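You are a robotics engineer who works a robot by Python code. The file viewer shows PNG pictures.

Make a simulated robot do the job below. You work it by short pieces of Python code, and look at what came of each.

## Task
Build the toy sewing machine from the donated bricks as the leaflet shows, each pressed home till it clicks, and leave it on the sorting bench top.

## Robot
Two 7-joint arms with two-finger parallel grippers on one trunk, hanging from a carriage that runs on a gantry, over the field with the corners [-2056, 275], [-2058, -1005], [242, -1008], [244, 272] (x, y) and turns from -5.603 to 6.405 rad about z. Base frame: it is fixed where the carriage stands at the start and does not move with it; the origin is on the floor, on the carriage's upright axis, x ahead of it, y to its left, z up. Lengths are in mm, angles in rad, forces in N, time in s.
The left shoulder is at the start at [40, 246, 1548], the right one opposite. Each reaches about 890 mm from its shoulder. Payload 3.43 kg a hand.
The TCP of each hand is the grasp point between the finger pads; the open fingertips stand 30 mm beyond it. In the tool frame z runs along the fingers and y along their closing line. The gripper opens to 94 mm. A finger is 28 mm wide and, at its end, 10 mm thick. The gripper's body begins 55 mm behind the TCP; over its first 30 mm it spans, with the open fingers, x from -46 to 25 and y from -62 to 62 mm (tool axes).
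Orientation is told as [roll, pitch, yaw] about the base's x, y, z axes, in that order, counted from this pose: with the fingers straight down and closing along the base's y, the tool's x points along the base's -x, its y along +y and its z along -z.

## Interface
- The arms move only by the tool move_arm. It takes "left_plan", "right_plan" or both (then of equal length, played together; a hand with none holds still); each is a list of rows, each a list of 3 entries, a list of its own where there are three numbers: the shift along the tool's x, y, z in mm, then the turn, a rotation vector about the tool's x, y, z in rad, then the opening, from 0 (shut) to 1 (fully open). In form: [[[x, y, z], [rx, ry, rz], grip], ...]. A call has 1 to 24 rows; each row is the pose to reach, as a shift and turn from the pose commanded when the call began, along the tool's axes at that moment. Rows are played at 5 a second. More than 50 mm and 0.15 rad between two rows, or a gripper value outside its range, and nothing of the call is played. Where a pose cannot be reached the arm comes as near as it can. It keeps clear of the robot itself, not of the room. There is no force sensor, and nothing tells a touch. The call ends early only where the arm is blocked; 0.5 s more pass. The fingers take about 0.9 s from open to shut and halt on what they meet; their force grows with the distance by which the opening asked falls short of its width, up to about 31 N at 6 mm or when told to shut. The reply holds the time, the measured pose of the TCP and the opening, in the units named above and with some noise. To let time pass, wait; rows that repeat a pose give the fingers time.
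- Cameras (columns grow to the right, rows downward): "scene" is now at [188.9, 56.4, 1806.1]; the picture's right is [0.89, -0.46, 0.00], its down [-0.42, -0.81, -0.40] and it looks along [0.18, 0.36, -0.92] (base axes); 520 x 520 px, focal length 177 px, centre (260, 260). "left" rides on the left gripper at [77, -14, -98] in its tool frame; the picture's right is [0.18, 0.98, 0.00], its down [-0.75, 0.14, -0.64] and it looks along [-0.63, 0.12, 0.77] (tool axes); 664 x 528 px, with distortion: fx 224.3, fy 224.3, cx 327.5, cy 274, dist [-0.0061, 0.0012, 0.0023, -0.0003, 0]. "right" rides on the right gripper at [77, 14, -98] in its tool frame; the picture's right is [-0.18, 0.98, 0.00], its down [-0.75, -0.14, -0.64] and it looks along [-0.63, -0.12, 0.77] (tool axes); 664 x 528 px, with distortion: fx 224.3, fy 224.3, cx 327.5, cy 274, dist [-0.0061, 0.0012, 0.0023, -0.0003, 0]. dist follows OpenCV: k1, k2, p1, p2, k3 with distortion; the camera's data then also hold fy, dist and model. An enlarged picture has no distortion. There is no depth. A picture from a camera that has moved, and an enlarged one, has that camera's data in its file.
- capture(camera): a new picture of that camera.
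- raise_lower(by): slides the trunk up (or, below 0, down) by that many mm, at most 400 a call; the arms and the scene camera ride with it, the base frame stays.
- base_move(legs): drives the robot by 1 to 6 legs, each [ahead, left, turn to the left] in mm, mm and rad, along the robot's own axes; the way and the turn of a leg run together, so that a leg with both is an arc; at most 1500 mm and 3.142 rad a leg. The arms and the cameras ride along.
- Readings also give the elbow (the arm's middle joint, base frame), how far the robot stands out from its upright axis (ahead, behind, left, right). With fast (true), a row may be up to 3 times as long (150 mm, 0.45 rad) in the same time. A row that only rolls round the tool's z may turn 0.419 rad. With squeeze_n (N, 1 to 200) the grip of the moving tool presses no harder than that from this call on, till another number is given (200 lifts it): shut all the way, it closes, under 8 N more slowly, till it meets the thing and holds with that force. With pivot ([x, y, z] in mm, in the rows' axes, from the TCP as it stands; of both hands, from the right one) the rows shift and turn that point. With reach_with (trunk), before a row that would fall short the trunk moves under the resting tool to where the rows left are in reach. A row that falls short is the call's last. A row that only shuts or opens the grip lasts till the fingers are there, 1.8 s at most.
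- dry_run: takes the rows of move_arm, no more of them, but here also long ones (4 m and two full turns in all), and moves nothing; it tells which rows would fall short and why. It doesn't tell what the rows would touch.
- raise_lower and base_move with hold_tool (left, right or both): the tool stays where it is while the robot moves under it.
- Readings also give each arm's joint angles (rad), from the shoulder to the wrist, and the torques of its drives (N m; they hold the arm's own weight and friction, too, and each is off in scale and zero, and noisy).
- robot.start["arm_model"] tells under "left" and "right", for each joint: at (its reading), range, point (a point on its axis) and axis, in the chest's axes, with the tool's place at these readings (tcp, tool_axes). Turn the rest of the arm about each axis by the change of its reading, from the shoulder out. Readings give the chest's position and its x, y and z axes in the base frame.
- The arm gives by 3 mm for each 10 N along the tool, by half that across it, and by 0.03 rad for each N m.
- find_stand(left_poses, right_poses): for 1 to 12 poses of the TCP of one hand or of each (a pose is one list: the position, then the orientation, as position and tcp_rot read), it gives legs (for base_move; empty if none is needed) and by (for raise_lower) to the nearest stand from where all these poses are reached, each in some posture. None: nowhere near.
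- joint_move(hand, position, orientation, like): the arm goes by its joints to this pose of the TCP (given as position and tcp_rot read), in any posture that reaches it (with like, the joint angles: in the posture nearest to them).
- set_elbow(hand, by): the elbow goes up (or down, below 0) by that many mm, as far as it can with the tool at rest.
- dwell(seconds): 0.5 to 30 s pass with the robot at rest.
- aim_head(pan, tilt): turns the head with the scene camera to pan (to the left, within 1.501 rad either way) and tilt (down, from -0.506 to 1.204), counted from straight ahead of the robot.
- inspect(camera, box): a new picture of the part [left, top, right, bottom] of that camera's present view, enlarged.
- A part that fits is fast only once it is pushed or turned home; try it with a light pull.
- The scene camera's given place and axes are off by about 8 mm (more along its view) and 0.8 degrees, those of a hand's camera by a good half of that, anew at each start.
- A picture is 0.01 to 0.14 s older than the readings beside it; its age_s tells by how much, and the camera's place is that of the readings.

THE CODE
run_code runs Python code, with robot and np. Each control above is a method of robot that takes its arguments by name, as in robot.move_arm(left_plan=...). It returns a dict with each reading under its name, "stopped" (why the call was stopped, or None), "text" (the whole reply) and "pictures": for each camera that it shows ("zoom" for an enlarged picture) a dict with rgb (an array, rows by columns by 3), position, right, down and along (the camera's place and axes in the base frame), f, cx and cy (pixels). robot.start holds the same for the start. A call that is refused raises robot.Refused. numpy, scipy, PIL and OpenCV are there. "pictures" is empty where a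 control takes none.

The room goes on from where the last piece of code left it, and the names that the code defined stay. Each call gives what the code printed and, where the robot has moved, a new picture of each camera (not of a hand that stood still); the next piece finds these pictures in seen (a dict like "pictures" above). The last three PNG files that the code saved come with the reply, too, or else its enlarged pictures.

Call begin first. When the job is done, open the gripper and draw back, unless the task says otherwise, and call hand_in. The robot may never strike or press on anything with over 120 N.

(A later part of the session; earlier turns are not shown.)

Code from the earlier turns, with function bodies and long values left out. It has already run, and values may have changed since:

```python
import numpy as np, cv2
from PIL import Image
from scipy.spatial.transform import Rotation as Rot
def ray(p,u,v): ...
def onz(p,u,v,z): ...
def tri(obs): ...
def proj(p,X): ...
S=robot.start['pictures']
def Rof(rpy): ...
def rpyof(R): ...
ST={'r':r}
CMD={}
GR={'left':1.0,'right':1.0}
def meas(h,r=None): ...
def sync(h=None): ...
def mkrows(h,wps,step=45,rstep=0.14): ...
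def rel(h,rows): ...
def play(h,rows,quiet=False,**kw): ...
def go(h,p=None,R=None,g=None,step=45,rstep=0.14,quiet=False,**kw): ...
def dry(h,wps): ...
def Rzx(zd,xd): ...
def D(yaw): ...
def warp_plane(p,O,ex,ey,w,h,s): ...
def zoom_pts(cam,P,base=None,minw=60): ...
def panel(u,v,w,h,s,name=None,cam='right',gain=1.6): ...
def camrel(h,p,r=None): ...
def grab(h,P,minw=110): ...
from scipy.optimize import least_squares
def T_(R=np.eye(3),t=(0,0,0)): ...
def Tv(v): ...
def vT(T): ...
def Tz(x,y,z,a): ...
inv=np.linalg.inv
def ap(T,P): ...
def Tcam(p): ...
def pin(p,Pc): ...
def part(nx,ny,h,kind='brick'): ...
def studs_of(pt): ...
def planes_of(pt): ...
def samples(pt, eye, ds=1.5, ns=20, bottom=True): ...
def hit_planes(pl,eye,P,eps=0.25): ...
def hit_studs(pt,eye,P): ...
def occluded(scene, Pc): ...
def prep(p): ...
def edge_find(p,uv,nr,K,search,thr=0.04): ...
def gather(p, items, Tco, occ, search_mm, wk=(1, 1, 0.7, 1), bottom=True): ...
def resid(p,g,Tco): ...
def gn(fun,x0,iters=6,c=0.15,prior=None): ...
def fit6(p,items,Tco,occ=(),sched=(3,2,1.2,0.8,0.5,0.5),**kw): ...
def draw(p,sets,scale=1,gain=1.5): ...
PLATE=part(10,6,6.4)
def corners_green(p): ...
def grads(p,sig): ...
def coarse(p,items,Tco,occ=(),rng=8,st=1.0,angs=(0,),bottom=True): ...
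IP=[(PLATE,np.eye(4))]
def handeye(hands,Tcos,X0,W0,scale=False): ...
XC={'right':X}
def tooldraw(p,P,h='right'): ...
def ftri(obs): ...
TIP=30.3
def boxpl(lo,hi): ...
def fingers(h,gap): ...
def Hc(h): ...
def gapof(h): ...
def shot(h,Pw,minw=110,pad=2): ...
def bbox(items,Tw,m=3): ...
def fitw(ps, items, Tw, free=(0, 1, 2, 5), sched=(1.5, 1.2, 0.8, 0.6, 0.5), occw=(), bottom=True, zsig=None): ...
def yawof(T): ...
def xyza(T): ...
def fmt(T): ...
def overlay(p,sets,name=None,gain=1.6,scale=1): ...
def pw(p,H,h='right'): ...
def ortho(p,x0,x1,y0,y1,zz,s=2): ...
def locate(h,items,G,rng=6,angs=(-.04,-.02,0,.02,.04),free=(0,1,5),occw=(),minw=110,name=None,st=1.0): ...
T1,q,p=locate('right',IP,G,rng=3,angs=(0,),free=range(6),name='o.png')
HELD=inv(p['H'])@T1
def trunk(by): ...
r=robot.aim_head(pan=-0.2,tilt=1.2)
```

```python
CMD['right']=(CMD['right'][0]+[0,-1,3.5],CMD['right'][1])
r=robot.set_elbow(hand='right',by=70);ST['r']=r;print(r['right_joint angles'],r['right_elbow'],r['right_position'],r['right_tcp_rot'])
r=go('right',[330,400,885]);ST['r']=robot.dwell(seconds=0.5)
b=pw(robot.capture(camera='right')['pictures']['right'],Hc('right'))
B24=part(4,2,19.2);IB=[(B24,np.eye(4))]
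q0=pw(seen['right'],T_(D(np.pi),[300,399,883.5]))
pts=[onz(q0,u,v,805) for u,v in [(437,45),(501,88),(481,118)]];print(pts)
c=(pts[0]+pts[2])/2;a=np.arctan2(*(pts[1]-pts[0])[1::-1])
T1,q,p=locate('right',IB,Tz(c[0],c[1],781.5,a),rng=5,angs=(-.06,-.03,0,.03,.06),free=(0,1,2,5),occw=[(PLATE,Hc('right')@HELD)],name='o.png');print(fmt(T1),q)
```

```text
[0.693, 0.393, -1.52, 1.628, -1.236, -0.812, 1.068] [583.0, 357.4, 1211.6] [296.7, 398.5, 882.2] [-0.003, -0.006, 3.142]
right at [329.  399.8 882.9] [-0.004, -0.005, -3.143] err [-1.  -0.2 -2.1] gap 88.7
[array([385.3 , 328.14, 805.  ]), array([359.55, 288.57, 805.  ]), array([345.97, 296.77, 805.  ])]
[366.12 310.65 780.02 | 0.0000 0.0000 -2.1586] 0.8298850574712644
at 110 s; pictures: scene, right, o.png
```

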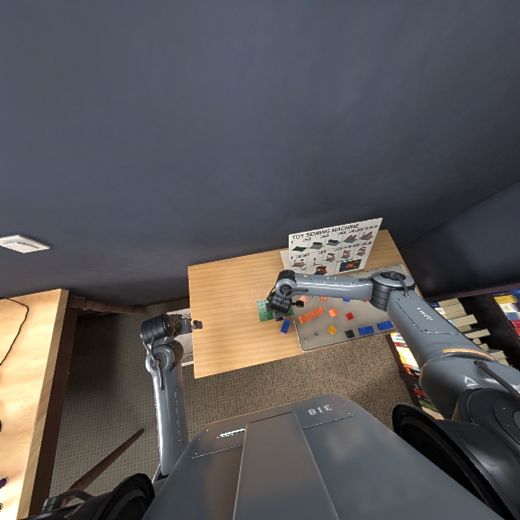

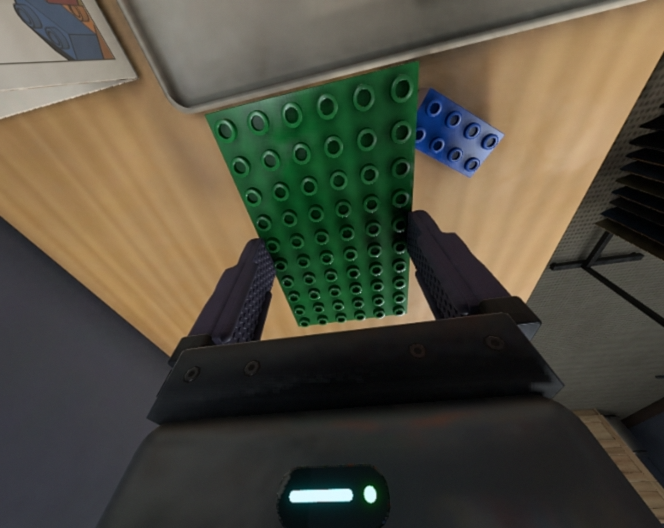

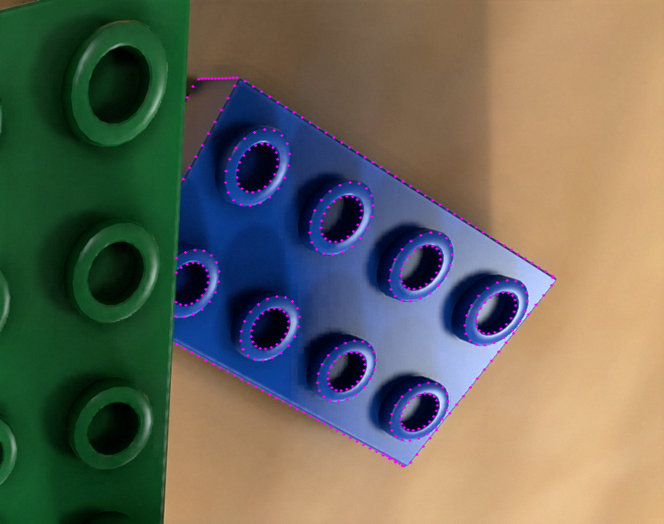

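```python
BL1=T1
def recmd(h,dp=(0,0,0),rv=(0,0,0)):
    CMD[h]=(CMD[h][0]+dp,Rot.from_rotvec(rv).as_matrix()@CMD[h][1])
recmd('right',rv=(0.004,0.0035,0))
go('right',[220,400,870],D(np.pi),step=25)
go('right',[220,400,826],step=12)
r=go('right',[220,400,817.2],step=2.5);print(r['right_joint angles'])
p=shot('right',bbox(IP,Hc('right')@HELD));T1,q,_=fitw(p,IP,Hc('right')@HELD,free=range(6));print(fmt(inv(p['H'])@T1),q)
go('right',g=1.0,squeeze_n=200)
go('right',[220,400,850],step=6);ST['r']=robot.dwell(seconds=0.5)
T1,q,p=locate('right',IP,Tz(220,400,780.3,0),rng=4,angs=(-.02,0,.02),free=range(6),name='o.png');print(fmt(T1),q)
```

```text
right at [218.6 399.2 869.4] [-0.004, -0.005, -3.141] err [-1.4 -0.8 -0.6] gap 88.7
right at [217.6 398.2 825.4] [-0.002, 0.004, -3.139] err [-2.4 -1.8 -0.6] gap 88.7
right at [216.1 398.9 816.4] [-0.002, 0.002, -3.139] err [-3.9 -1.1 -0.8] gap 88.7
[0.646, 0.117, -1.59, 1.227, -1.023, -0.794, 0.887]
[-0.42 -0.06 37.53 | -3.1398 0.0033 3.1357] 0.8921315108976727
right at [217.8 398.3 816. ] [-0.004, 0.002, -3.139] err [-2.2 -1.7 -1.2] gap 94.2
right at [218.3 398.6 850.1] [-0.004, 0.002, -3.139] err [-1.7 -1.4  0.1] gap 94.2
[219.42 400.45 779.12 | -0.0047 0.0057 0.0052] 0.8889687387711103
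at 117 s; pictures: scene, right, o.png
```

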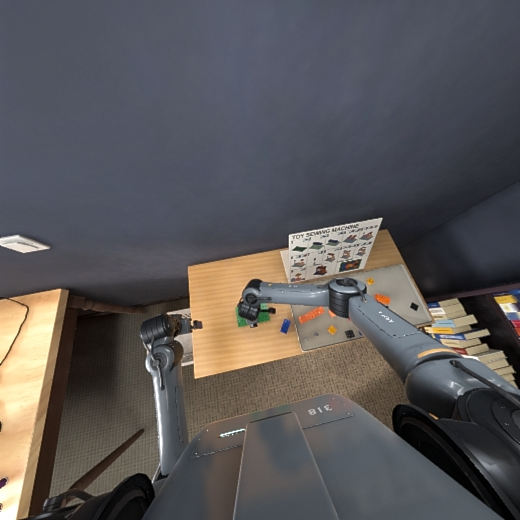

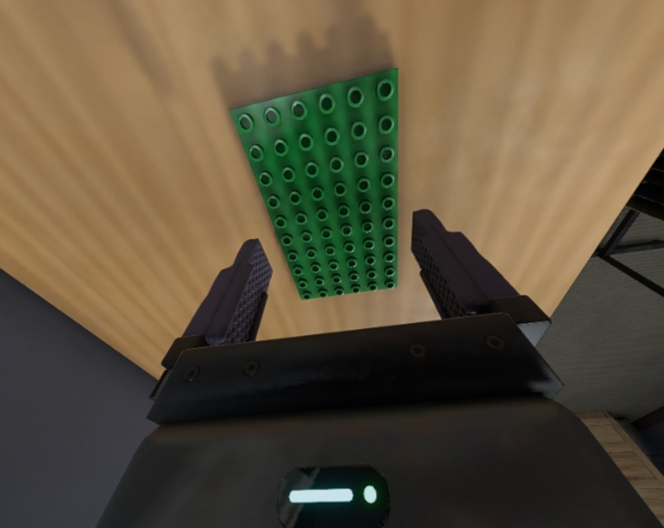

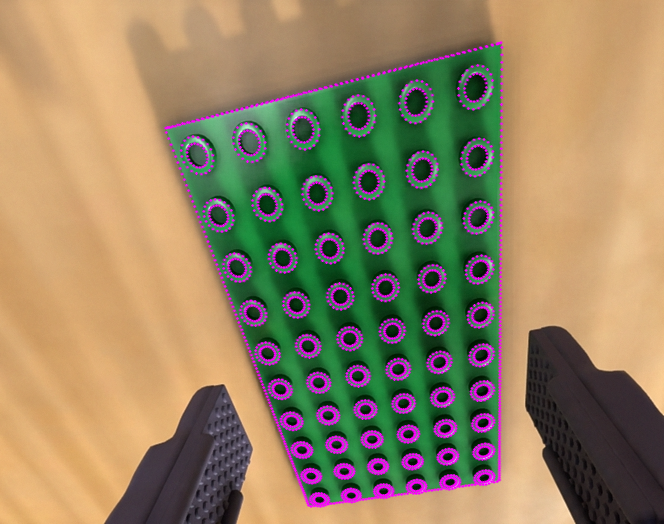

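```python
MW=Tz(*xyza(T1));MW[2,3]=779.6
go('right',[300,380,900],step=30)
sync('left')
RL=Rof([0,-0.75,0.9])
print(dry('left',[([0,300,920],Rof([0,-0.3,1.2])),([100,250,850],RL),([110,262,835],RL)]))
go('left',[0,300,920],Rof([0,-0.3,1.2]));r=go('left',[100,250,850],RL,step=25);print(r['left_joint angles'],r['left_elbow'])
```

```text
right at [297.2 378.6 901. ] [-0.004, 0.002, -3.138] err [-2.8 -1.4  1. ] gap 94.2
left hand would fall short: row 1, 2, 3 (row 1: the arm would meet the robot's body; short by 64.0 mm and 0.279 rad; another posture of the arm reaches the last pose; with reach_with the robot looks for a place from which the rows are in reach)
left at [-25.4 349.4 952.2] [-0.006, -0.128, 1.416] err [-25.4  49.4  32.2] gap 94.0
left at [-25.1 349.3 952.1] [-0.011, -0.128, 1.417] err [-125.1   99.3  102.1] gap 94.0
[-0.642, -0.161, 0.117, 2.225, 0.056, -1.452, -0.405] [41.2, -27.1, 1174.7]
at 119 s; pictures: scene, right, left
```

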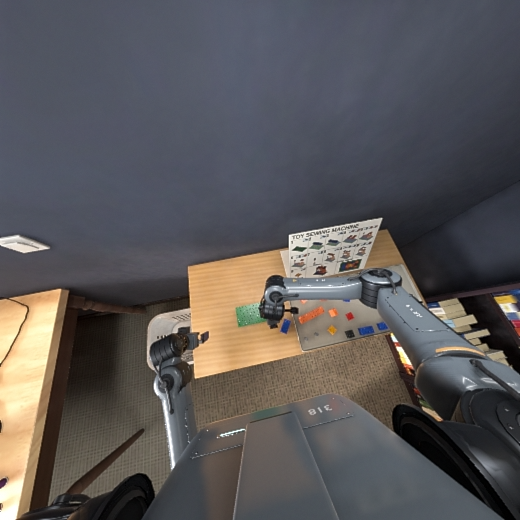

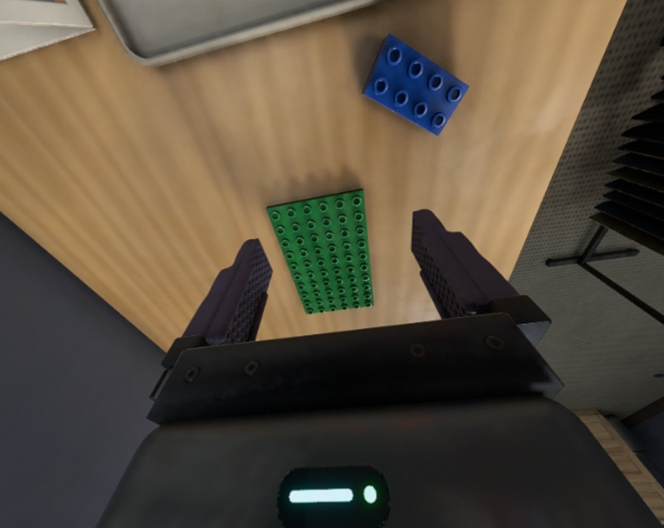

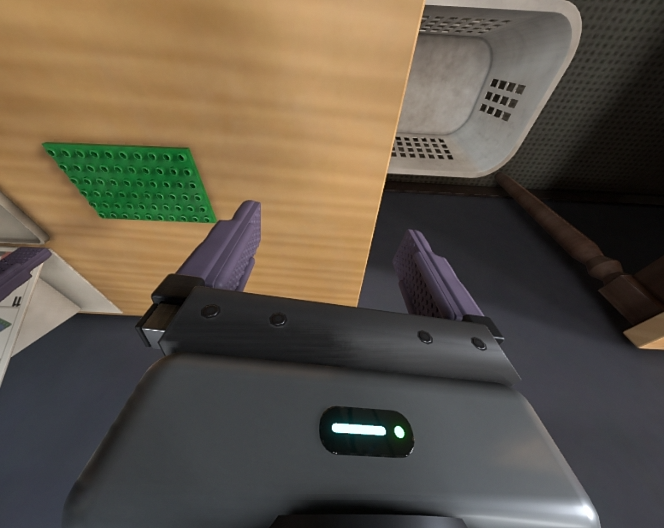

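```python
print(ST['r']['text'][:600])
sync('left')
class Short(Exception): pass
def play(h,rows,quiet=False,check=True,**kw):
    if check:
        for i in range(0,min(len(rows),24),24):
            t=robot.dry_run(**{h+'_plan':rel(h,rows[:24])})['text']
            if 'every row is in reach' not in t: raise Short(t)
    for i in range(0,len(rows),24):
        ch=rows[i:i+24]
        r=robot.move_arm(**{h+'_plan':rel(h,ch)},**kw); ST['r']=r
        GR[h]=ch[-1][2]
        if r['stopped'] or 'short' in r['text']:
            print(r['text']); sync(h); raise Short(str(r['stopped']))
        CMD[h]=(ch[-1][0],ch[-1][1])
    p,R=meas(h)
    if not quiet: print(h,'at',p,np.round(r[h+'_tcp_rot'],3).tolist(),'err',p-CMD[h][0],'gap',r[h+'_finger_gap'])
    return r
r=robot.set_elbow(hand='left',by=60);ST['r']=r;sync('left');print(r['left_joint angles'],r['left_elbow'])
print(dry('left',[([0,300,920],Rof([0,-0.3,1.2])),([100,250,850],RL),([110,262,835],RL)]))
print(dry('left',[([0,330,920],Rof([0,-0.3,0.9])),([60,290,850],Rof([0,-0.75,0.6])),([70,300,835],Rof([0,-0.75,0.6]))]))
```

```text
time_s: 119.3
left_position: [-25.1, 349.3, 952.1]
left_tcp_rot: [-0.011, -0.128, 1.417]
left_finger_gap: 94.0
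left_joint angles: [-0.642, -0.161, 0.117, 2.225, 0.056, -1.452, -0.405]
left_joint torques: [1.08, 0.07, -1.41, 8.8, -0.09, 0.05, -0.03]
left_elbow: [41.2, -27.1, 1174.7]
left hand out of reach, approached as far as the arm can: row 1 (row 1: the arm would meet the robot's body; short by 22.0 mm and 0.087 rad)
right_position: [297.4, 378.3, 900.8]
right_tcp_rot: [-0.004, 0.002, -3.139]
right_finger_gap: 94.2
right_joint angles: [0.733, 0.393, -1.573, 1.719, -1.307, -0.81, 1.216]
righ
[-0.642, -0.161, 0.117, 2.225, 0.056, -1.452, -0.405] [41.2, -27.1, 1174.7]
left hand would fall short: row 1, 2, 3 (row 1: the arm would meet the robot's body; short by 64.0 mm and 0.279 rad; another posture of the arm reaches the last pose; with reach_with the robot looks for a place from which the rows are in reach)
left hand would fall short: row 1, 2, 3 (row 1: the arm would meet the robot's body; short by 45.0 mm and 0.541 rad; another posture of the arm reaches the last pose; with reach_with the robot looks for a place from which the rows are in reach)
at 120 s; pictures: scene
```

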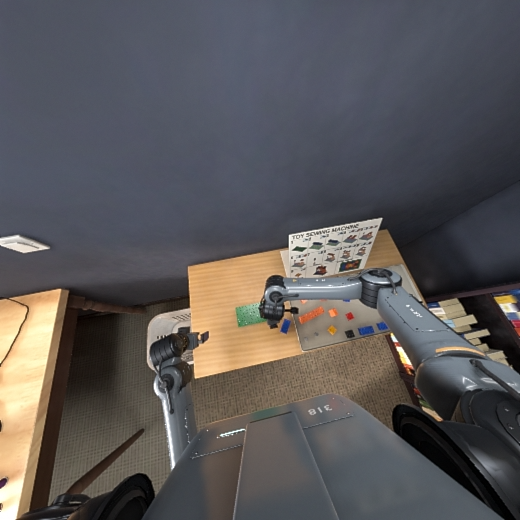

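```python
AM=robot.start['arm_model']
def chestT():
    r=ST['r'];return T_(np.array(r['chest axes']).T,r['chest position'])
def fk(h,q,Tch=None):
    m=AM[h];T=np.eye(4);pts=[]
    for k in range(7):
        a=np.array(m['axis'][k]);a/=np.linalg.norm(a);p=np.array(m['point'][k]);pts.append(ap(T,p))
        R=Rot.from_rotvec(a*(q[k]-m['at'][k])).as_matrix();T=T@T_(R,p-R@p)
    Tch=chestT() if Tch is None else Tch
    return Tch@T@T_(np.array(m['tool_axes']).T,m['tcp']),ap(Tch,np.array(pts))
def ik(h,p,R,q0,wq=0.3,Tch=None,fix=None):
    rg=np.array(AM[h]['range']);q0=np.clip(q0,rg[:,0]+.03,rg[:,1]-.03)
    def f(q):
        T,_=fk(h,q,Tch);o=np.r_[T[:3,3]-p,300*Rot.from_matrix(R.T@T[:3,:3]).as_rotvec(),wq*(q-q0)]
        return o if fix is None else np.r_[o,100*(q[fix[0]]-fix[1])]
    s=least_squares(f,q0,bounds=(rg[:,0]+.02,rg[:,1]-.02));return s.x,float(np.linalg.norm(s.fun[:6]))
for h in ('left','right'):
    T,pts=fk(h,ST['r'][h+'_joint angles']);print(h,T[:3,3],ST['r'][h+'_position'],pts[3],ST['r'][h+'_elbow'])
for q2 in (0.1,0.3,0.5,0.7,0.9):
    q,e=ik('left',np.array([100,250,850.]),RL,np.array([-.5,q2,-.5,1.6,0,-0.5,0]),fix=(1,q2));print(q,round(e,1),fk('left',q)[1][3])
for q2 in (0.1,0.3,0.5,0.7,0.9):
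    q,e=ik('left',np.array([-25,349,952.]),Rof([0,-.128,1.417]),np.array([-.5,q2,-.5,1.6,0,-0.5,0]),fix=(1,q2));print(q,round(e,1),fk('left',q)[1][3])
```

```text
left [-24.84 348.76 951.27] [-25.0, 349.3, 952.0] [  41.17  -28.56 1172.23] [41.2, -27.1, 1174.7]
right [297.03 378.45 899.44] [297.5, 378.3, 900.7] [ 583.17  365.23 1217.55] [583.1, 368.0, 1214.9]
[-0.94  0.1  -0.07  1.84 -0.37 -0.22 -0.34] 0.0 [ -40.92 -106.03 1233.94]
[-0.9   0.3  -0.27  1.85 -0.17 -0.19 -0.19] 0.0 [-101.7   -89.66 1232.75]
[-0.81  0.5  -0.49  1.85  0.05 -0.18 -0.04] 0.0 [-158.86  -55.33 1229.9 ]
[-0.63  0.7  -0.83  1.85  0.3  -0.2   0.15] 0.0 [-210.14    3.27 1224.79]
[-0.09  0.86 -1.59  1.82  0.7  -0.32  0.44] 1.4 [-245.88  124.9  1215.19]
[-0.47  0.09 -0.26  2.16  1.45 -1.52 -1.34] 2.8 [ -31.23   22.31 1143.34]
[-0.47  0.31  0.1   2.15 -1.45 -1.24  1.38] 7.7 [-115.78   28.79 1158.27]
[-0.41  0.51 -0.05  2.15 -1.45 -1.15  1.61] 3.4 [-173.77   57.22 1174.92]
[-0.33  0.7  -0.23  2.16 -1.38 -1.06  1.78] 0.0 [-222.37   90.96 1199.52]
[-0.19  0.9  -0.49  2.17 -1.22 -0.98  1.89] 0.0 [-265.94  132.75 1235.72]
at 120 s; pictures: none, as the robot has not moved
```

```python
r=go('left',[-30,460,1000],Rof([0,-0.75,1.45]));print(r['left_joint angles'],r['left_elbow'])
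r=robot.set_elbow(hand='left',by=50);ST['r']=r;sync('left');print(r['left_joint angles'],r['left_elbow'])
print(dry('left',[([0,350,900],Rof([0,-0.75,1.1])),([100,250,850],RL),([110,262,835],RL)]))
```

```text
Traceback (most recent call last):
  File "code44", line 2, in <module>
    r=go('left',[-30,460,1000],Rof([0,-0.75,1.45]));print(r['left_joint angles'],r['left_elbow'])
  File "code6", line 39, in go
    return play(h,mkrows(h,[(p,R,g)],step,rstep),quiet=quiet,**kw)
  File "code42", line 9, in play
    if 'every row is in reach' not in t: raise Short(t)
                                         ^^^^^^^^^^^^^^
Short: left hand would fall short: row 1, 2, 3, 4, 5 (row 1: the arm would meet the robot's body; short by 24.0 mm and 0.122 rad; another posture of the arm reaches the last pose; with reach_with the robot looks for a place from which the rows are in reach)
at 120 s; pictures: scene
```

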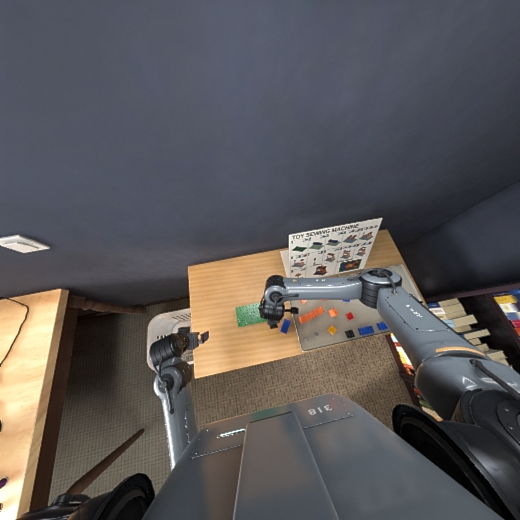

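```python
tp=np.array([-40,400,960.]);tr=[0,-0.75,1.2]
q,e=ik('left',tp,Rof(tr),np.array([-.5,0.45,-.5,1.8,0,-0.5,0]),fix=(1,0.45));print(q,e,fk('left',q)[1][3])
r=robot.joint_move(hand='left',position=tp.tolist(),orientation=tr,like=q.tolist());ST['r']=r;CMD['left']=(tp,Rof(tr))
print(r['stopped'],r['left_position'],r['left_tcp_rot'],r['left_joint angles'],r['left_elbow'])
print(dry('left',[([20,320,900],Rof([0,-0.75,1.0])),([100,250,850],RL),([110,262,835],RL)]))
```

```text
[-0.8   0.45  0.09  2.13 -0.38 -0.47  0.37] 0.0006853789285390179 [-159.25  -48.42 1224.23]
None [-40.2, 401.1, 961.1] [-0.003, -0.748, 1.204] [-0.798, 0.457, 0.084, 2.136, -0.379, -0.475, 0.382] [-165.1, -48.2, 1222.6]
every row is in reach
at 122 s; pictures: scene, left
```

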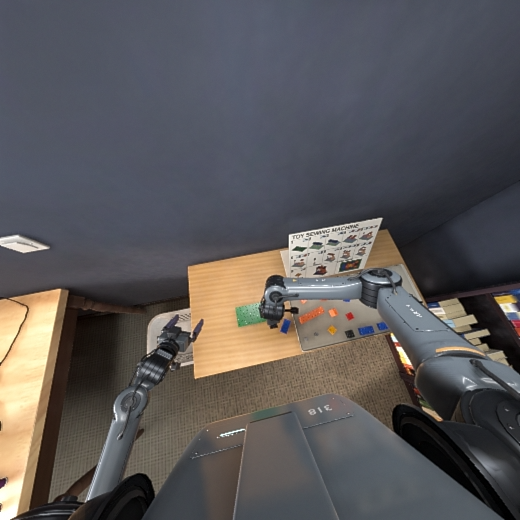

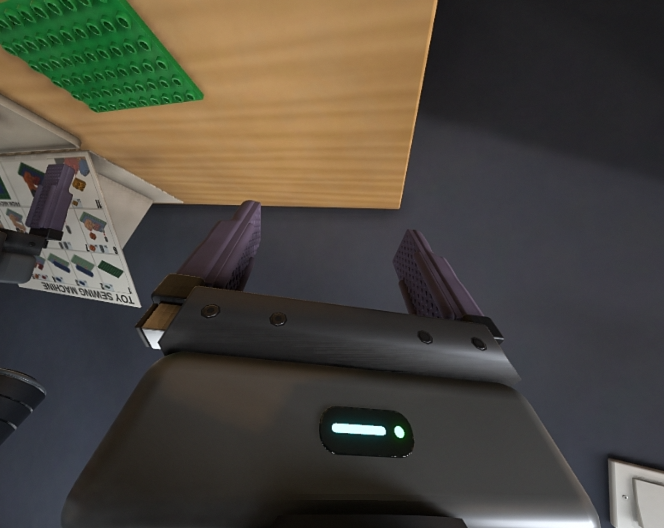

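```python
go('left',[20,320,900],Rof([0,-0.75,1.0]));go('left',[100,250,860],RL,step=25)
r=go('left',[115,270,845],RL,step=15);print(r['left_joint angles'],r['left_elbow']);ST['r']=robot.dwell(seconds=0.5)
t,CL=camrel('left',S['left'],robot.start);U,_,Vt=np.linalg.svd(CL);XC['left']=T_(U@Vt,[77,-14,-98])
p=shot('left',bbox(IP,MW,m=8));overlay(p,[(IP,MW,(255,0,255),[])],'o.png');
```

```text
left at [ 19.5 319.1 900.8] [-0.001, -0.75, 1.006] err [-0.5 -0.9  0.8] gap 94.0
left at [ 98.1 250.2 860.7] [0.001, -0.751, 0.903] err [-1.9  0.2  0.7] gap 94.0
left at [114.4 271.6 846.1] [-0.001, -0.751, 0.903] err [-0.6  1.6  1.1] gap 94.0
[-0.843, 0.269, -0.284, 1.827, -0.168, -0.227, -0.199] [-90.2, -77.5, 1219.6]
at 126 s; pictures: scene, left, o.png
```

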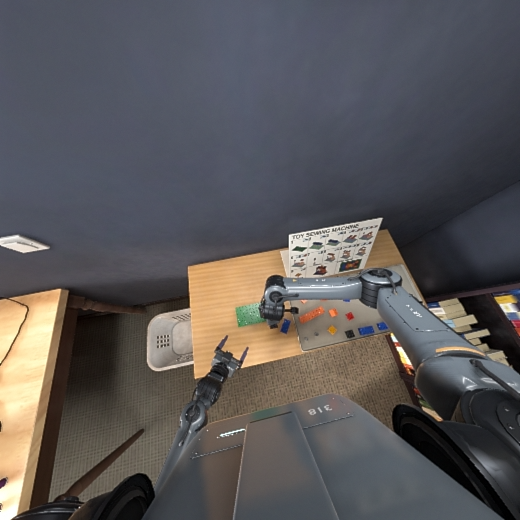

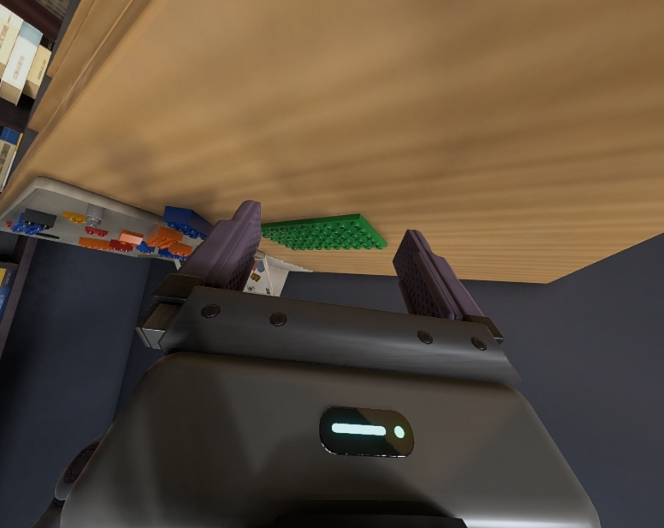

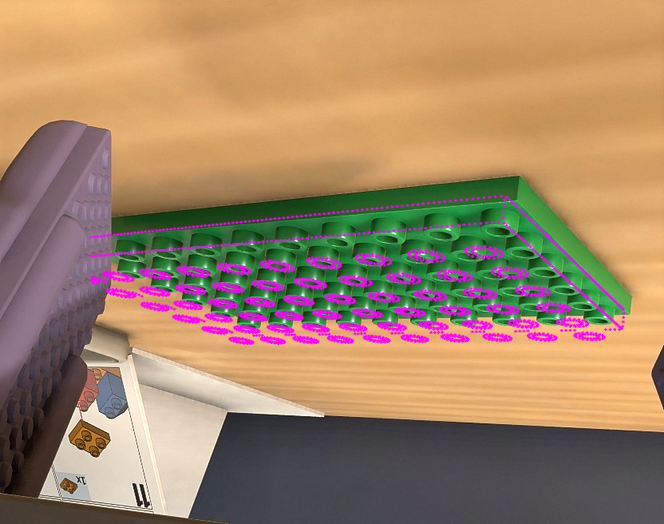

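```python
LC=[]
for tp,tr in [([150,330,900],[0,-0.55,0.8]),([120,300,910],[0,-0.8,0.7]),([115,275,885],[0,-1.12,0.82])]:
    r=go('left',tp,Rof(tr),step=25);ST['r']=robot.dwell(seconds=0.5)
    LC.append(shot('left',bbox(IP,MW,m=10)))
ims=[overlay(p,[(IP,MW,(255,0,255),[])]) for p in LC]
Image.fromarray(np.hstack(ims)).save('o.png');print(r['left_joint angles'],r['left_elbow'])
```

```text
left at [148.5 329.9 901.8] [-0.003, -0.545, 0.803] err [-1.5 -0.1  1.8] gap 94.0
left at [121.4 298.2 908.8] [0.0, -0.801, 0.7] err [ 1.4 -1.8 -1.2] gap 94.0
left at [115.  275.2 884.8] [-0.004, -1.123, 0.827] err [ 0.   0.2 -0.2] gap 94.0
[-0.855, 0.316, -0.211, 1.758, -0.363, 0.232, -0.215] [-108.6, -75.6, 1225.2]
at 130 s; pictures: scene, left, o.png
```

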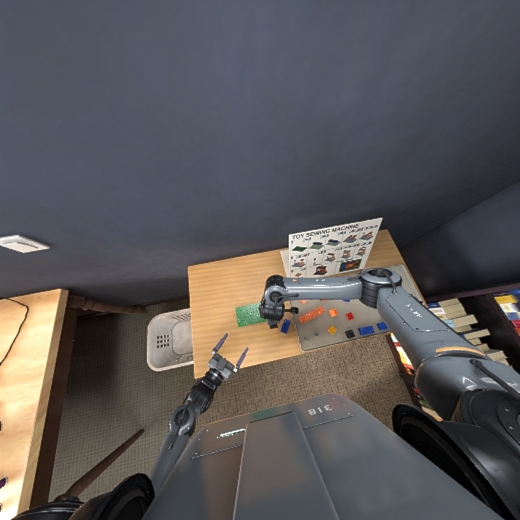

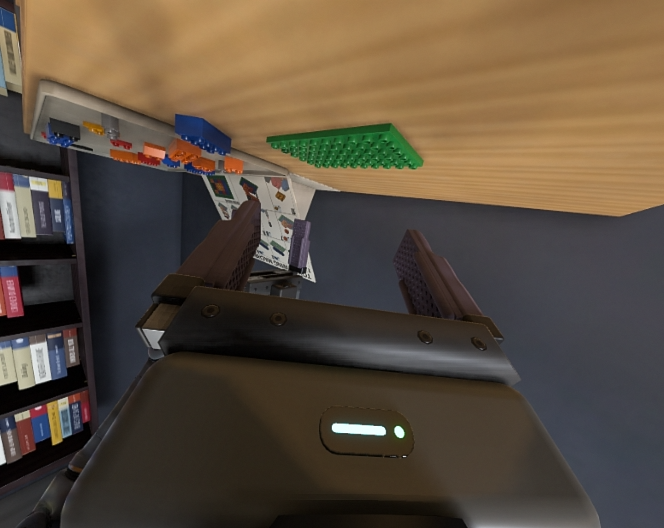

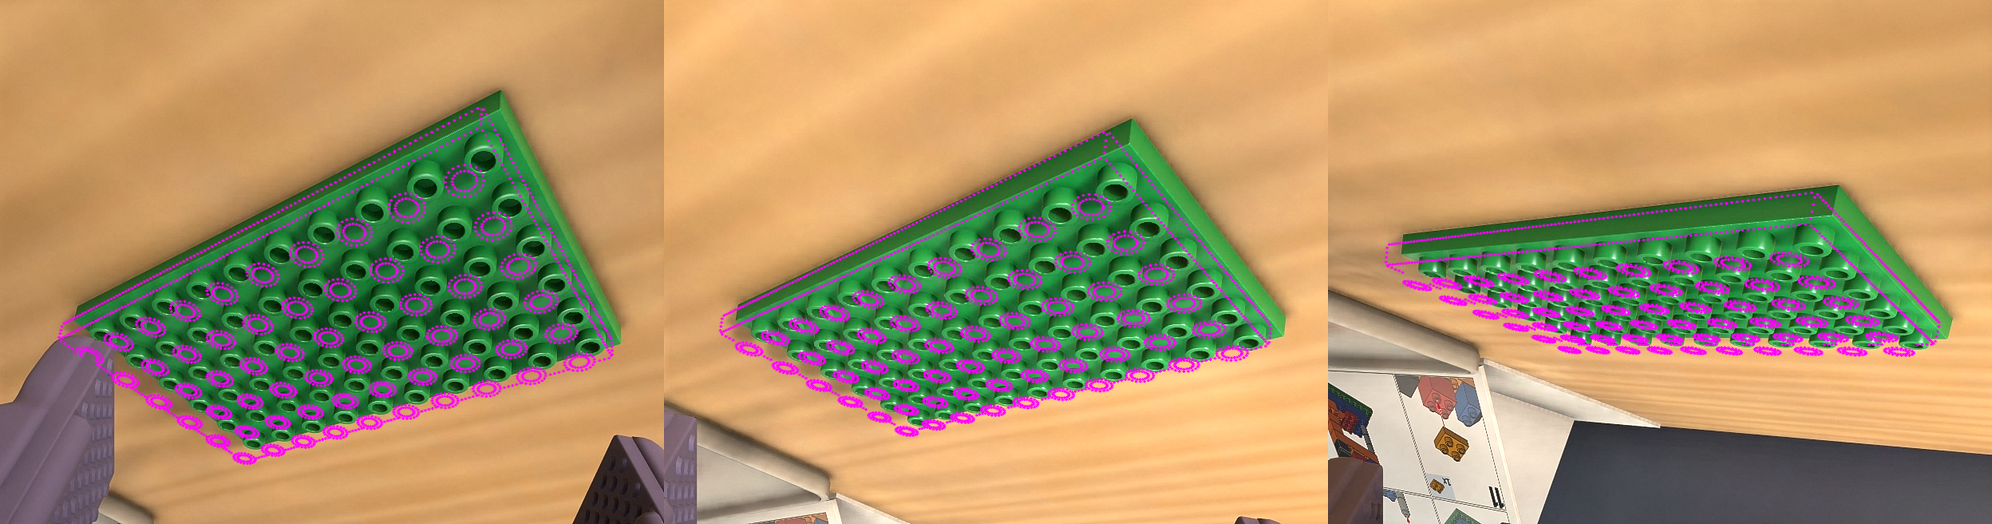

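```python
cp=np.array([[-79.9,-47.9,0],[79.9,-47.9,0],[-79.9,47.9,0],[-79.9,-47.9,6.4]])
ob=[[(501,91),(79,304),(621,328),(502,110)],[(469,119),(74,303),(621,320),(467,143)],[(510,185),(75,234),(623,320),(506,213)]]
def f(x): return np.concatenate([(pin(p,ap(inv(p['H']@XC['left']@Tv(x))@MW,cp))-o).ravel() for p,o in zip(LC,ob)])
s=least_squares(f,np.zeros(6));print(s.x,s.fun)
XC['left']=XC['left']@Tv(s.x);print(XC['left'][:3,3])
ims=[]
for p in LC:
    p['Tc']=p['H']@XC['left'];p['occ']=fingers('left',94)
    T1,q,_=fitw(p,IP,MW,free=range(6));print(fmt(T1),q);ims.append(overlay(p,[(IP,T1,(255,0,255),[])]))
Image.fromarray(np.hstack(ims)).save('o.png')
```

```text
[-6.35  7.39 -2.12  0.01  0.01 -0.01] [ 4.19  1.52 -0.8   3.36  1.4   4.1   2.24  2.53 -2.09 -0.4   0.36 -0.75 -3.08 -0.33 -3.54  1.3   0.64 -4.58  3.6  -2.8  -0.11 -1.42 -2.15 -1.82]
[  71.61  -19.46 -104.37]
[219.64 399.81 778.52 | -0.0052 0.0006 0.0098] 0.8218036943136545
[217.45 398.98 780.57 | -0.0113 -0.0009 0.0090] 0.7979330007127584
[217.92 398.18 780.69 | -0.0126 -0.0009 0.0036] 0.7421875
at 130 s; pictures: o.png
```

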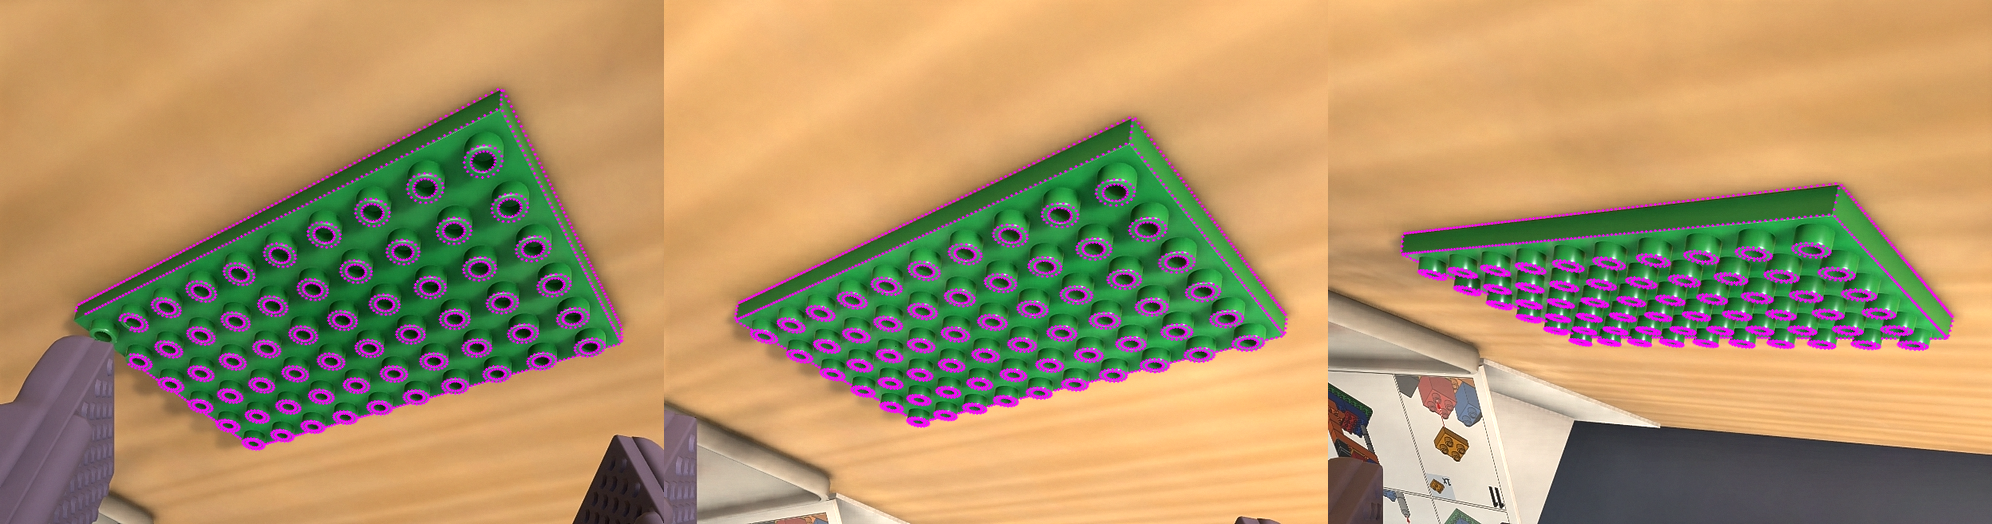

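```python
B22=part(2,2,19.2);P22=part(2,2,6.4);TILE=part(2,2,6.4,'tile');SL=part(2,2,19.2,'slope');RND=part(1,1,19.2,'round');B28=part(8,2,19.2)
def at(i0,j0,ni,nj,z,a=0): return Tz((i0+ni/2)*16-80,(j0+nj/2)*16-48,z,a)
PLAN=dict(blue1=(B24,at(1,3,4,2,6.4)),blue2=(B24,at(5,3,4,2,6.4)),blue3=(B24,at(1,1,4,2,6.4)),blue4=(B24,at(5,1,4,2,6.4)),
 red1=(P22,at(3,3,2,2,25.6)),red2=(P22,at(3,1,2,2,25.6)),or24=(B24,at(7,1,2,4,25.6,np.pi/2)),
 rnd1=(RND,at(1,2,1,1,25.6)),oslope=(SL,at(5,2,2,2,25.6)),or1=(B22,at(7,2,2,2,44.8)),
 rnd2=(RND,at(1,2,1,1,44.8)),or2=(B22,at(7,2,2,2,64.0)),rnd3=(RND,at(1,2,1,1,64.0)),
 arm=(B28,at(1,2,8,2,83.2)),bslope=(SL,at(1,2,2,2,102.4)),yel1=(P22,at(4,2,2,2,102.4)),black=(B22,at(7,2,2,2,102.4)),
 redb=(B22,at(4,2,2,2,108.8)),tile=(TILE,at(7,2,2,2,121.6)),yel2=(P22,at(4,2,2,2,128.0)))
BUILT=[(PLATE,np.eye(4))]
ZB=779.6;ZT=783.6
T1,q,_=fitw(LC[2],IP,MW,free=range(6));LT=MW@inv(T1)@LC[2]['Tc']
def wrap(a): return (a+np.pi)%(2*np.pi)-np.pi
def near(a,ref,per): return ref+((a-ref+per/2)%per-per/2)
def cyaw(h='right'): return rpyof(CMD[h][1])[2]
def one(pt): return [(pt,np.eye(4))]
def goyaw(p,psi,g=None,step=45,h='right',**kw):
    # turn within the wrist's comfortable span 0.4..5.9
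    a0=near(cyaw(h),np.pi,2*np.pi);p0=CMD[h][0];p=np.array(p,float);g=GR[h] if g is None else g
    n=max(1,int(np.ceil(abs(psi-a0)/1.5)))
    wps=[(p0+(p-p0)*k/n,D(a0+(psi-a0)*k/n),g) for k in range(1,n+1)]
    return play(h,mkrows(h,wps,step),**kw)
G=Tz(*xyza(BL1));G[2,3]=ZB
psi=near(yawof(G),3.6,np.pi);print(psi)
r=goyaw([G[0,3],G[1,3],860],psi,g=56/94);print(r['right_joint angles']);ST['r']=robot.dwell(seconds=0.5)
T1,q,p=locate('right',IB,G,rng=5,free=(0,1,2,5),name='o.png');print(fmt(T1),q)
```

```text
4.1245355504824825
right at [362.7 308.7 861.1] [0.001, 0.002, -2.159] err [-3.42 -1.95  1.1 ] gap 56.0
[0.798, 0.555, -1.916, 1.855, -0.944, -0.827, 0.162]
[365.57 311.72 777.54 | -0.0000 0.0000 -2.1568] 0.8464646464646465
at 133 s; pictures: scene, right, o.png
```

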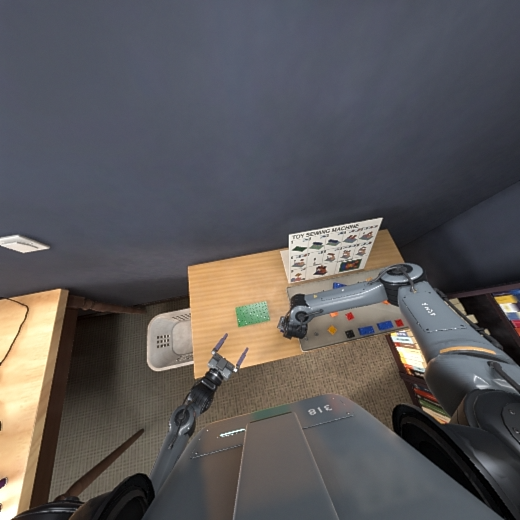

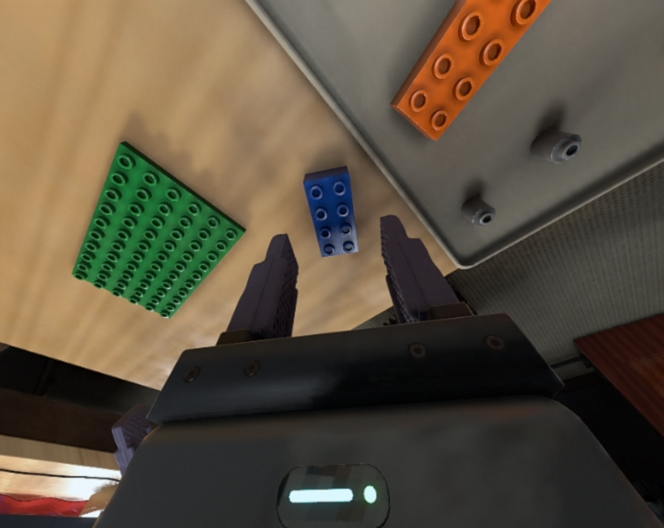

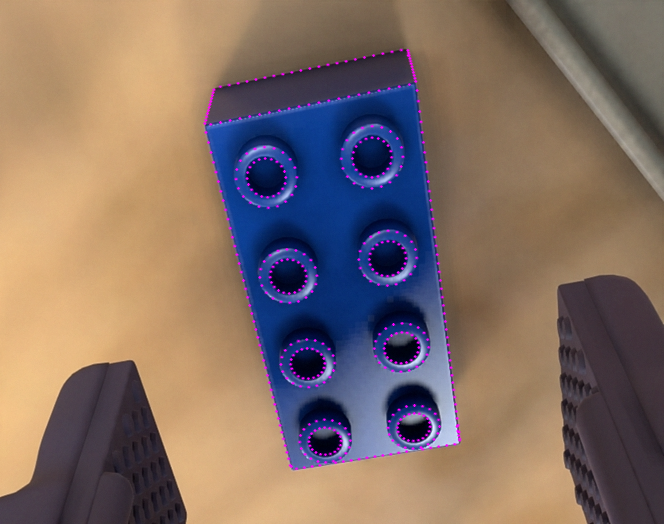

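```python
def settle(t=0.5): ST['r']=robot.dwell(seconds=t)
def grasp(pt,G,dpsi,tip,opening,off=(0,0),sq=200,name='o.png',free=(0,1,2,5),lift=45,psi_ref=None,occw=()):
    # G: part's pose; dpsi: tool yaw relative to the part; tip: fingertip height over the part's bottom
    I=one(pt);psi=near(yawof(G)+dpsi,near(cyaw(),np.pi,2*np.pi),2*np.pi)
    for hz in (pt['h']+9,tip):
        c=ap(G,[off[0],off[1],0]);psi=near(yawof(G)+dpsi,psi,2*np.pi)
        goyaw([c[0],c[1],G[2,3]+hz+TIP],psi,g=opening/94,step=12 if hz!=tip else 5,quiet=True);settle()
        T1,q,p=locate('right',I,G,rng=2,angs=(-.02,0,.02) if pt['kind']!='round' else (0,),free=free,occw=occw,st=0.5)
        print('  seen',fmt(T1),round(q,2),'tool',fmt(inv(p['H'])@T1))
        if q<0.45 or np.linalg.norm(T1[:3,3]-G[:3,3])>3.5:
            overlay(p,[(I,T1,(255,0,255),[])],name);raise Short('part not where expected')
        G=Tz(*xyza(T1))
    TH=inv(p['H'])@G
    go('right',g=0.0,squeeze_n=sq)
    go('right',CMD['right'][0]+[0,0,lift],step=12,quiet=True);settle()
    return TH
def inhand(pt,TH,name='o.png',free=range(6),rng=2):
    I=one(pt);G=Hc('right')@TH
    T1,q,p=locate('right',I,G,rng=rng,angs=(-.02,0,.02) if pt['kind']!='round' else (0,),free=free,name=name,st=0.5)
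    TH=inv(p['H'])@T1;print('in hand',fmt(TH),round(q,2),'gap',gapof('right'));return TH
TH=grasp(B24,Tz(*xyza(T1)),0,8,50)
TH=inhand(B24,TH)
```

```text
seen [364.86 312.83 778.50 | 0.0000 0.0000 -2.1654] 0.85 tool [0.54 -1.21 57.54 | -3.1416 0.0000 -3.1330]
  seen [365.55 311.33 778.69 | 0.0000 0.0000 -2.1658] 0.79 tool [-0.86 1.41 38.11 | -3.1416 0.0000 -3.1412]
right at [362.1 311.4 817.1] [-0.003, 0.0, -2.16] err [-2.76 -1.43  0.3 ] gap 30.4
in hand [-1.03 -0.26 37.98 | 3.1413 0.0109 3.1369] 0.88 gap 30.4
at 139 s; pictures: scene, right, o.png
```

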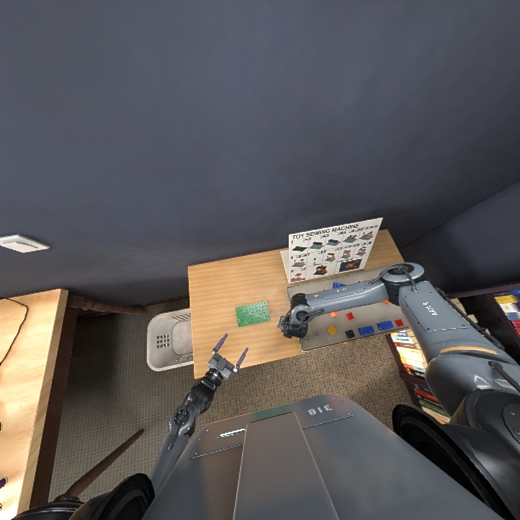

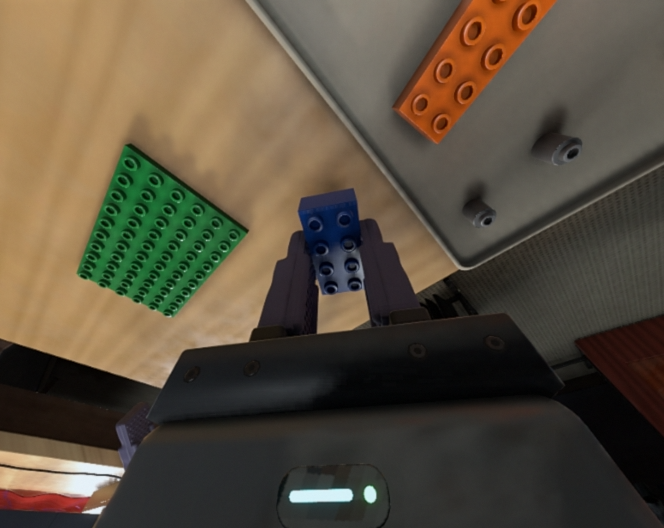

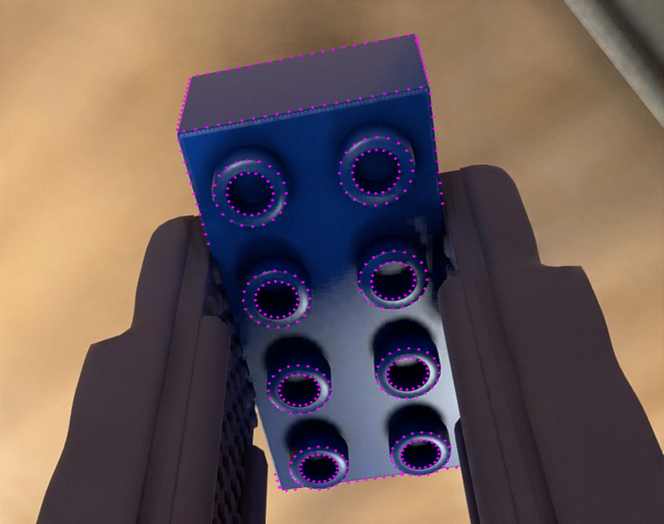

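```python
ML={'T':inv(LT)@MW}   # model in the left camera
def upright(p,gain=1.3,sets=None,up=(0,0,1)):
    im=draw(p,sets or [],gain=gain);return np.ascontiguousarray(im[::-1,::-1])
def shotc(h,Tcm,Pm,minw=110,pad=2):
    # shot of model-frame points, with the model's pose in the camera given
    Tc=Hc(h)@XC[h];p=shot(h,ap(Tc@Tcm,Pm),minw,pad);p['Tc']=inv(Tcm);return p
def rfing(Hm,gap,Tcm):
    return [(pl,Tcm@Hm) for pl,_ in fingers('right',gap)]
def setcam(ps,Tcm,occfun):
    for p in ps: p['Tc']=inv(Tcm);p['occ']=occfun(Tcm)
def fitmodel(ps,Tcm,occfun,occw,rng,items=None,free=range(6)):
    items=items or BUILT
    setcam(ps,Tcm,occfun)
    if rng:
        Tcm,s=coarse(ps[0],items,Tcm,ps[0]['occ']+[(pt,Tcm@T) for pt,T in occw],rng=rng,st=0.75,angs=(-.015,0,.015));setcam(ps,Tcm,occfun)
    T1,q,_=fitw(ps,items,np.eye(4),free=free,occw=occw,sched=(1.2,.8,.6,.5));Tcm=Tcm@T1;setcam(ps,Tcm,occfun)
    return Tcm,q
OB={}
def observe(key,TH=None,Tp=None,name='o.png',free=range(6),rng=3,prng=0,show=True,useleft=True):
    # pose of a held (TH) or loose (Tp, model frame) part against its target
    global MW
    pt,Tt=PLAN[key];I=one(pt);gap=gapof('right')
    Tcm=inv(Hc('right')@XC['right'])@MW
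    Hm=inv(MW)@Hc('right');Tp=Hm@TH if TH is not None else Tp
    pr=[shotc('right',Tcm,np.vstack([bbox(BUILT,np.eye(4)),bbox(I,Tp)])),shotc('right',Tcm,bbox(I,Tp,m=8))]
    Tcm,q1=fitmodel(pr,Tcm,lambda T:fingers('right',gap),[(pt,Tp)],rng)
    MWn=Hc('right')@XC['right']@Tcm;Hm=inv(Tcm)@inv(XC['right'])
    if TH is not None: Tp=Hm@TH
    ps=[pr[1]];q2=0;pl=[]
    if useleft:
        Tl=ML['T'];pl=[shotc('left',Tl,np.vstack([bbox(BUILT,np.eye(4)),bbox(I,Tp)])),shotc('left',Tl,bbox(I,Tp,m=8))]
        Tl,q2=fitmodel(pl,Tl,lambda T:fingers('left',94)+rfing(Hm,gap,T),[(pt,Tp)],rng);
        if q2>0.5: ML['T']=Tl
        ps.append(pl[1])
    if prng:
        T1,s=coarse(pr[1],I,Tcm@Tp,pr[1]['occ'],rng=prng,st=0.5,angs=(-.06,-.03,0,.03,.06) if pt['kind']!='round' else (0,));Tp=inv(Tcm)@T1
    if pt['kind']=='round': free=[k for k in free if k!=5]
    Tp,q3,gs=fitw(ps,I,Tp,free=free,occw=BUILT,sched=(2,1.5,1.,.8,.6,.5) if TH is None else (1.2,.8,.6,.5))
    E=inv(Tt)@Tp
    if pt['kind']=='round': E=E@Tz(0,0,0,-yawof(E))
    elif abs(yawof(E))>2: E=E@Tz(0,0,0,np.pi)
    d=Tp[:3,3]-Tt[:3,3];e=Rot.from_matrix(Tt[:3,:3]@E[:3,:3]@Tt[:3,:3].T).as_rotvec()
    OB.update(Tp=Tp,Hm=Hm,MWn=MWn,d=d,e=e,pr=pr,pl=pl,q=(q1,q2,q3),TH=inv(Hm)@Tp)
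    print('%s off [%.2f %.2f %.2f] rot mrad [%.0f %.0f %.0f] q %.2f %.2f %.2f | tool z %.2f (cmd %.2f) grip z %.2f | model %s'%(key,*d,*(e*1000),q1,q2,q3,Hm[2,3],(inv(MW)@Hc('right'))[2,3],OB['TH'][2,3],np.round(xyza(MWn),3)))
    if show:
        a=overlay(pr[1],[(BUILT,np.eye(4),(255,255,0),[(pt,Tp)]),(I,Tp,(255,0,255),BUILT)])
        b=upright(pl[1]) if useleft else a
        Image.fromarray(np.hstack([a,b])).save(name)
    return d,e
def toolfor(key,TH,dz,flip=False):
    pt,Tt=PLAN[key];return MW@T_(t=(0,0,dz))@Tt@(Tz(0,0,0,np.pi) if flip else np.eye(4))@inv(TH)
Ht=toolfor('blue1',TH,12,flip=True);print(fmt(Ht),rpyof(Ht[:3,:3]))
goyaw([Ht[0,3],Ht[1,3],865],np.pi,step=30)
go('right',Ht[:3,3],Ht[:3,:3],step=12);settle()
observe('blue1',TH);
```

```text
[187.96 416.04 835.99 | 3.1414 -0.0109 0.0004] [ 0.    0.01 -3.14]
right at [185.7 412.2 864. ] [0.003, 0.0, 3.14] err [-2.26 -3.84 -1.  ] gap 30.4
right at [185.2 415.4 836.2] [-0.004, 0.009, -3.143] err [-2.76 -0.64  0.21] gap 30.4
blue1 off [0.04 0.29 13.17] rot mrad [-1 -6 3] q 0.83 0.83 0.88 | tool z 56.89 (cmd 56.39) grip z 37.32 | model [219.79 399.85 779.12   0.  ]
at 142 s; pictures: scene, right, o.png
```

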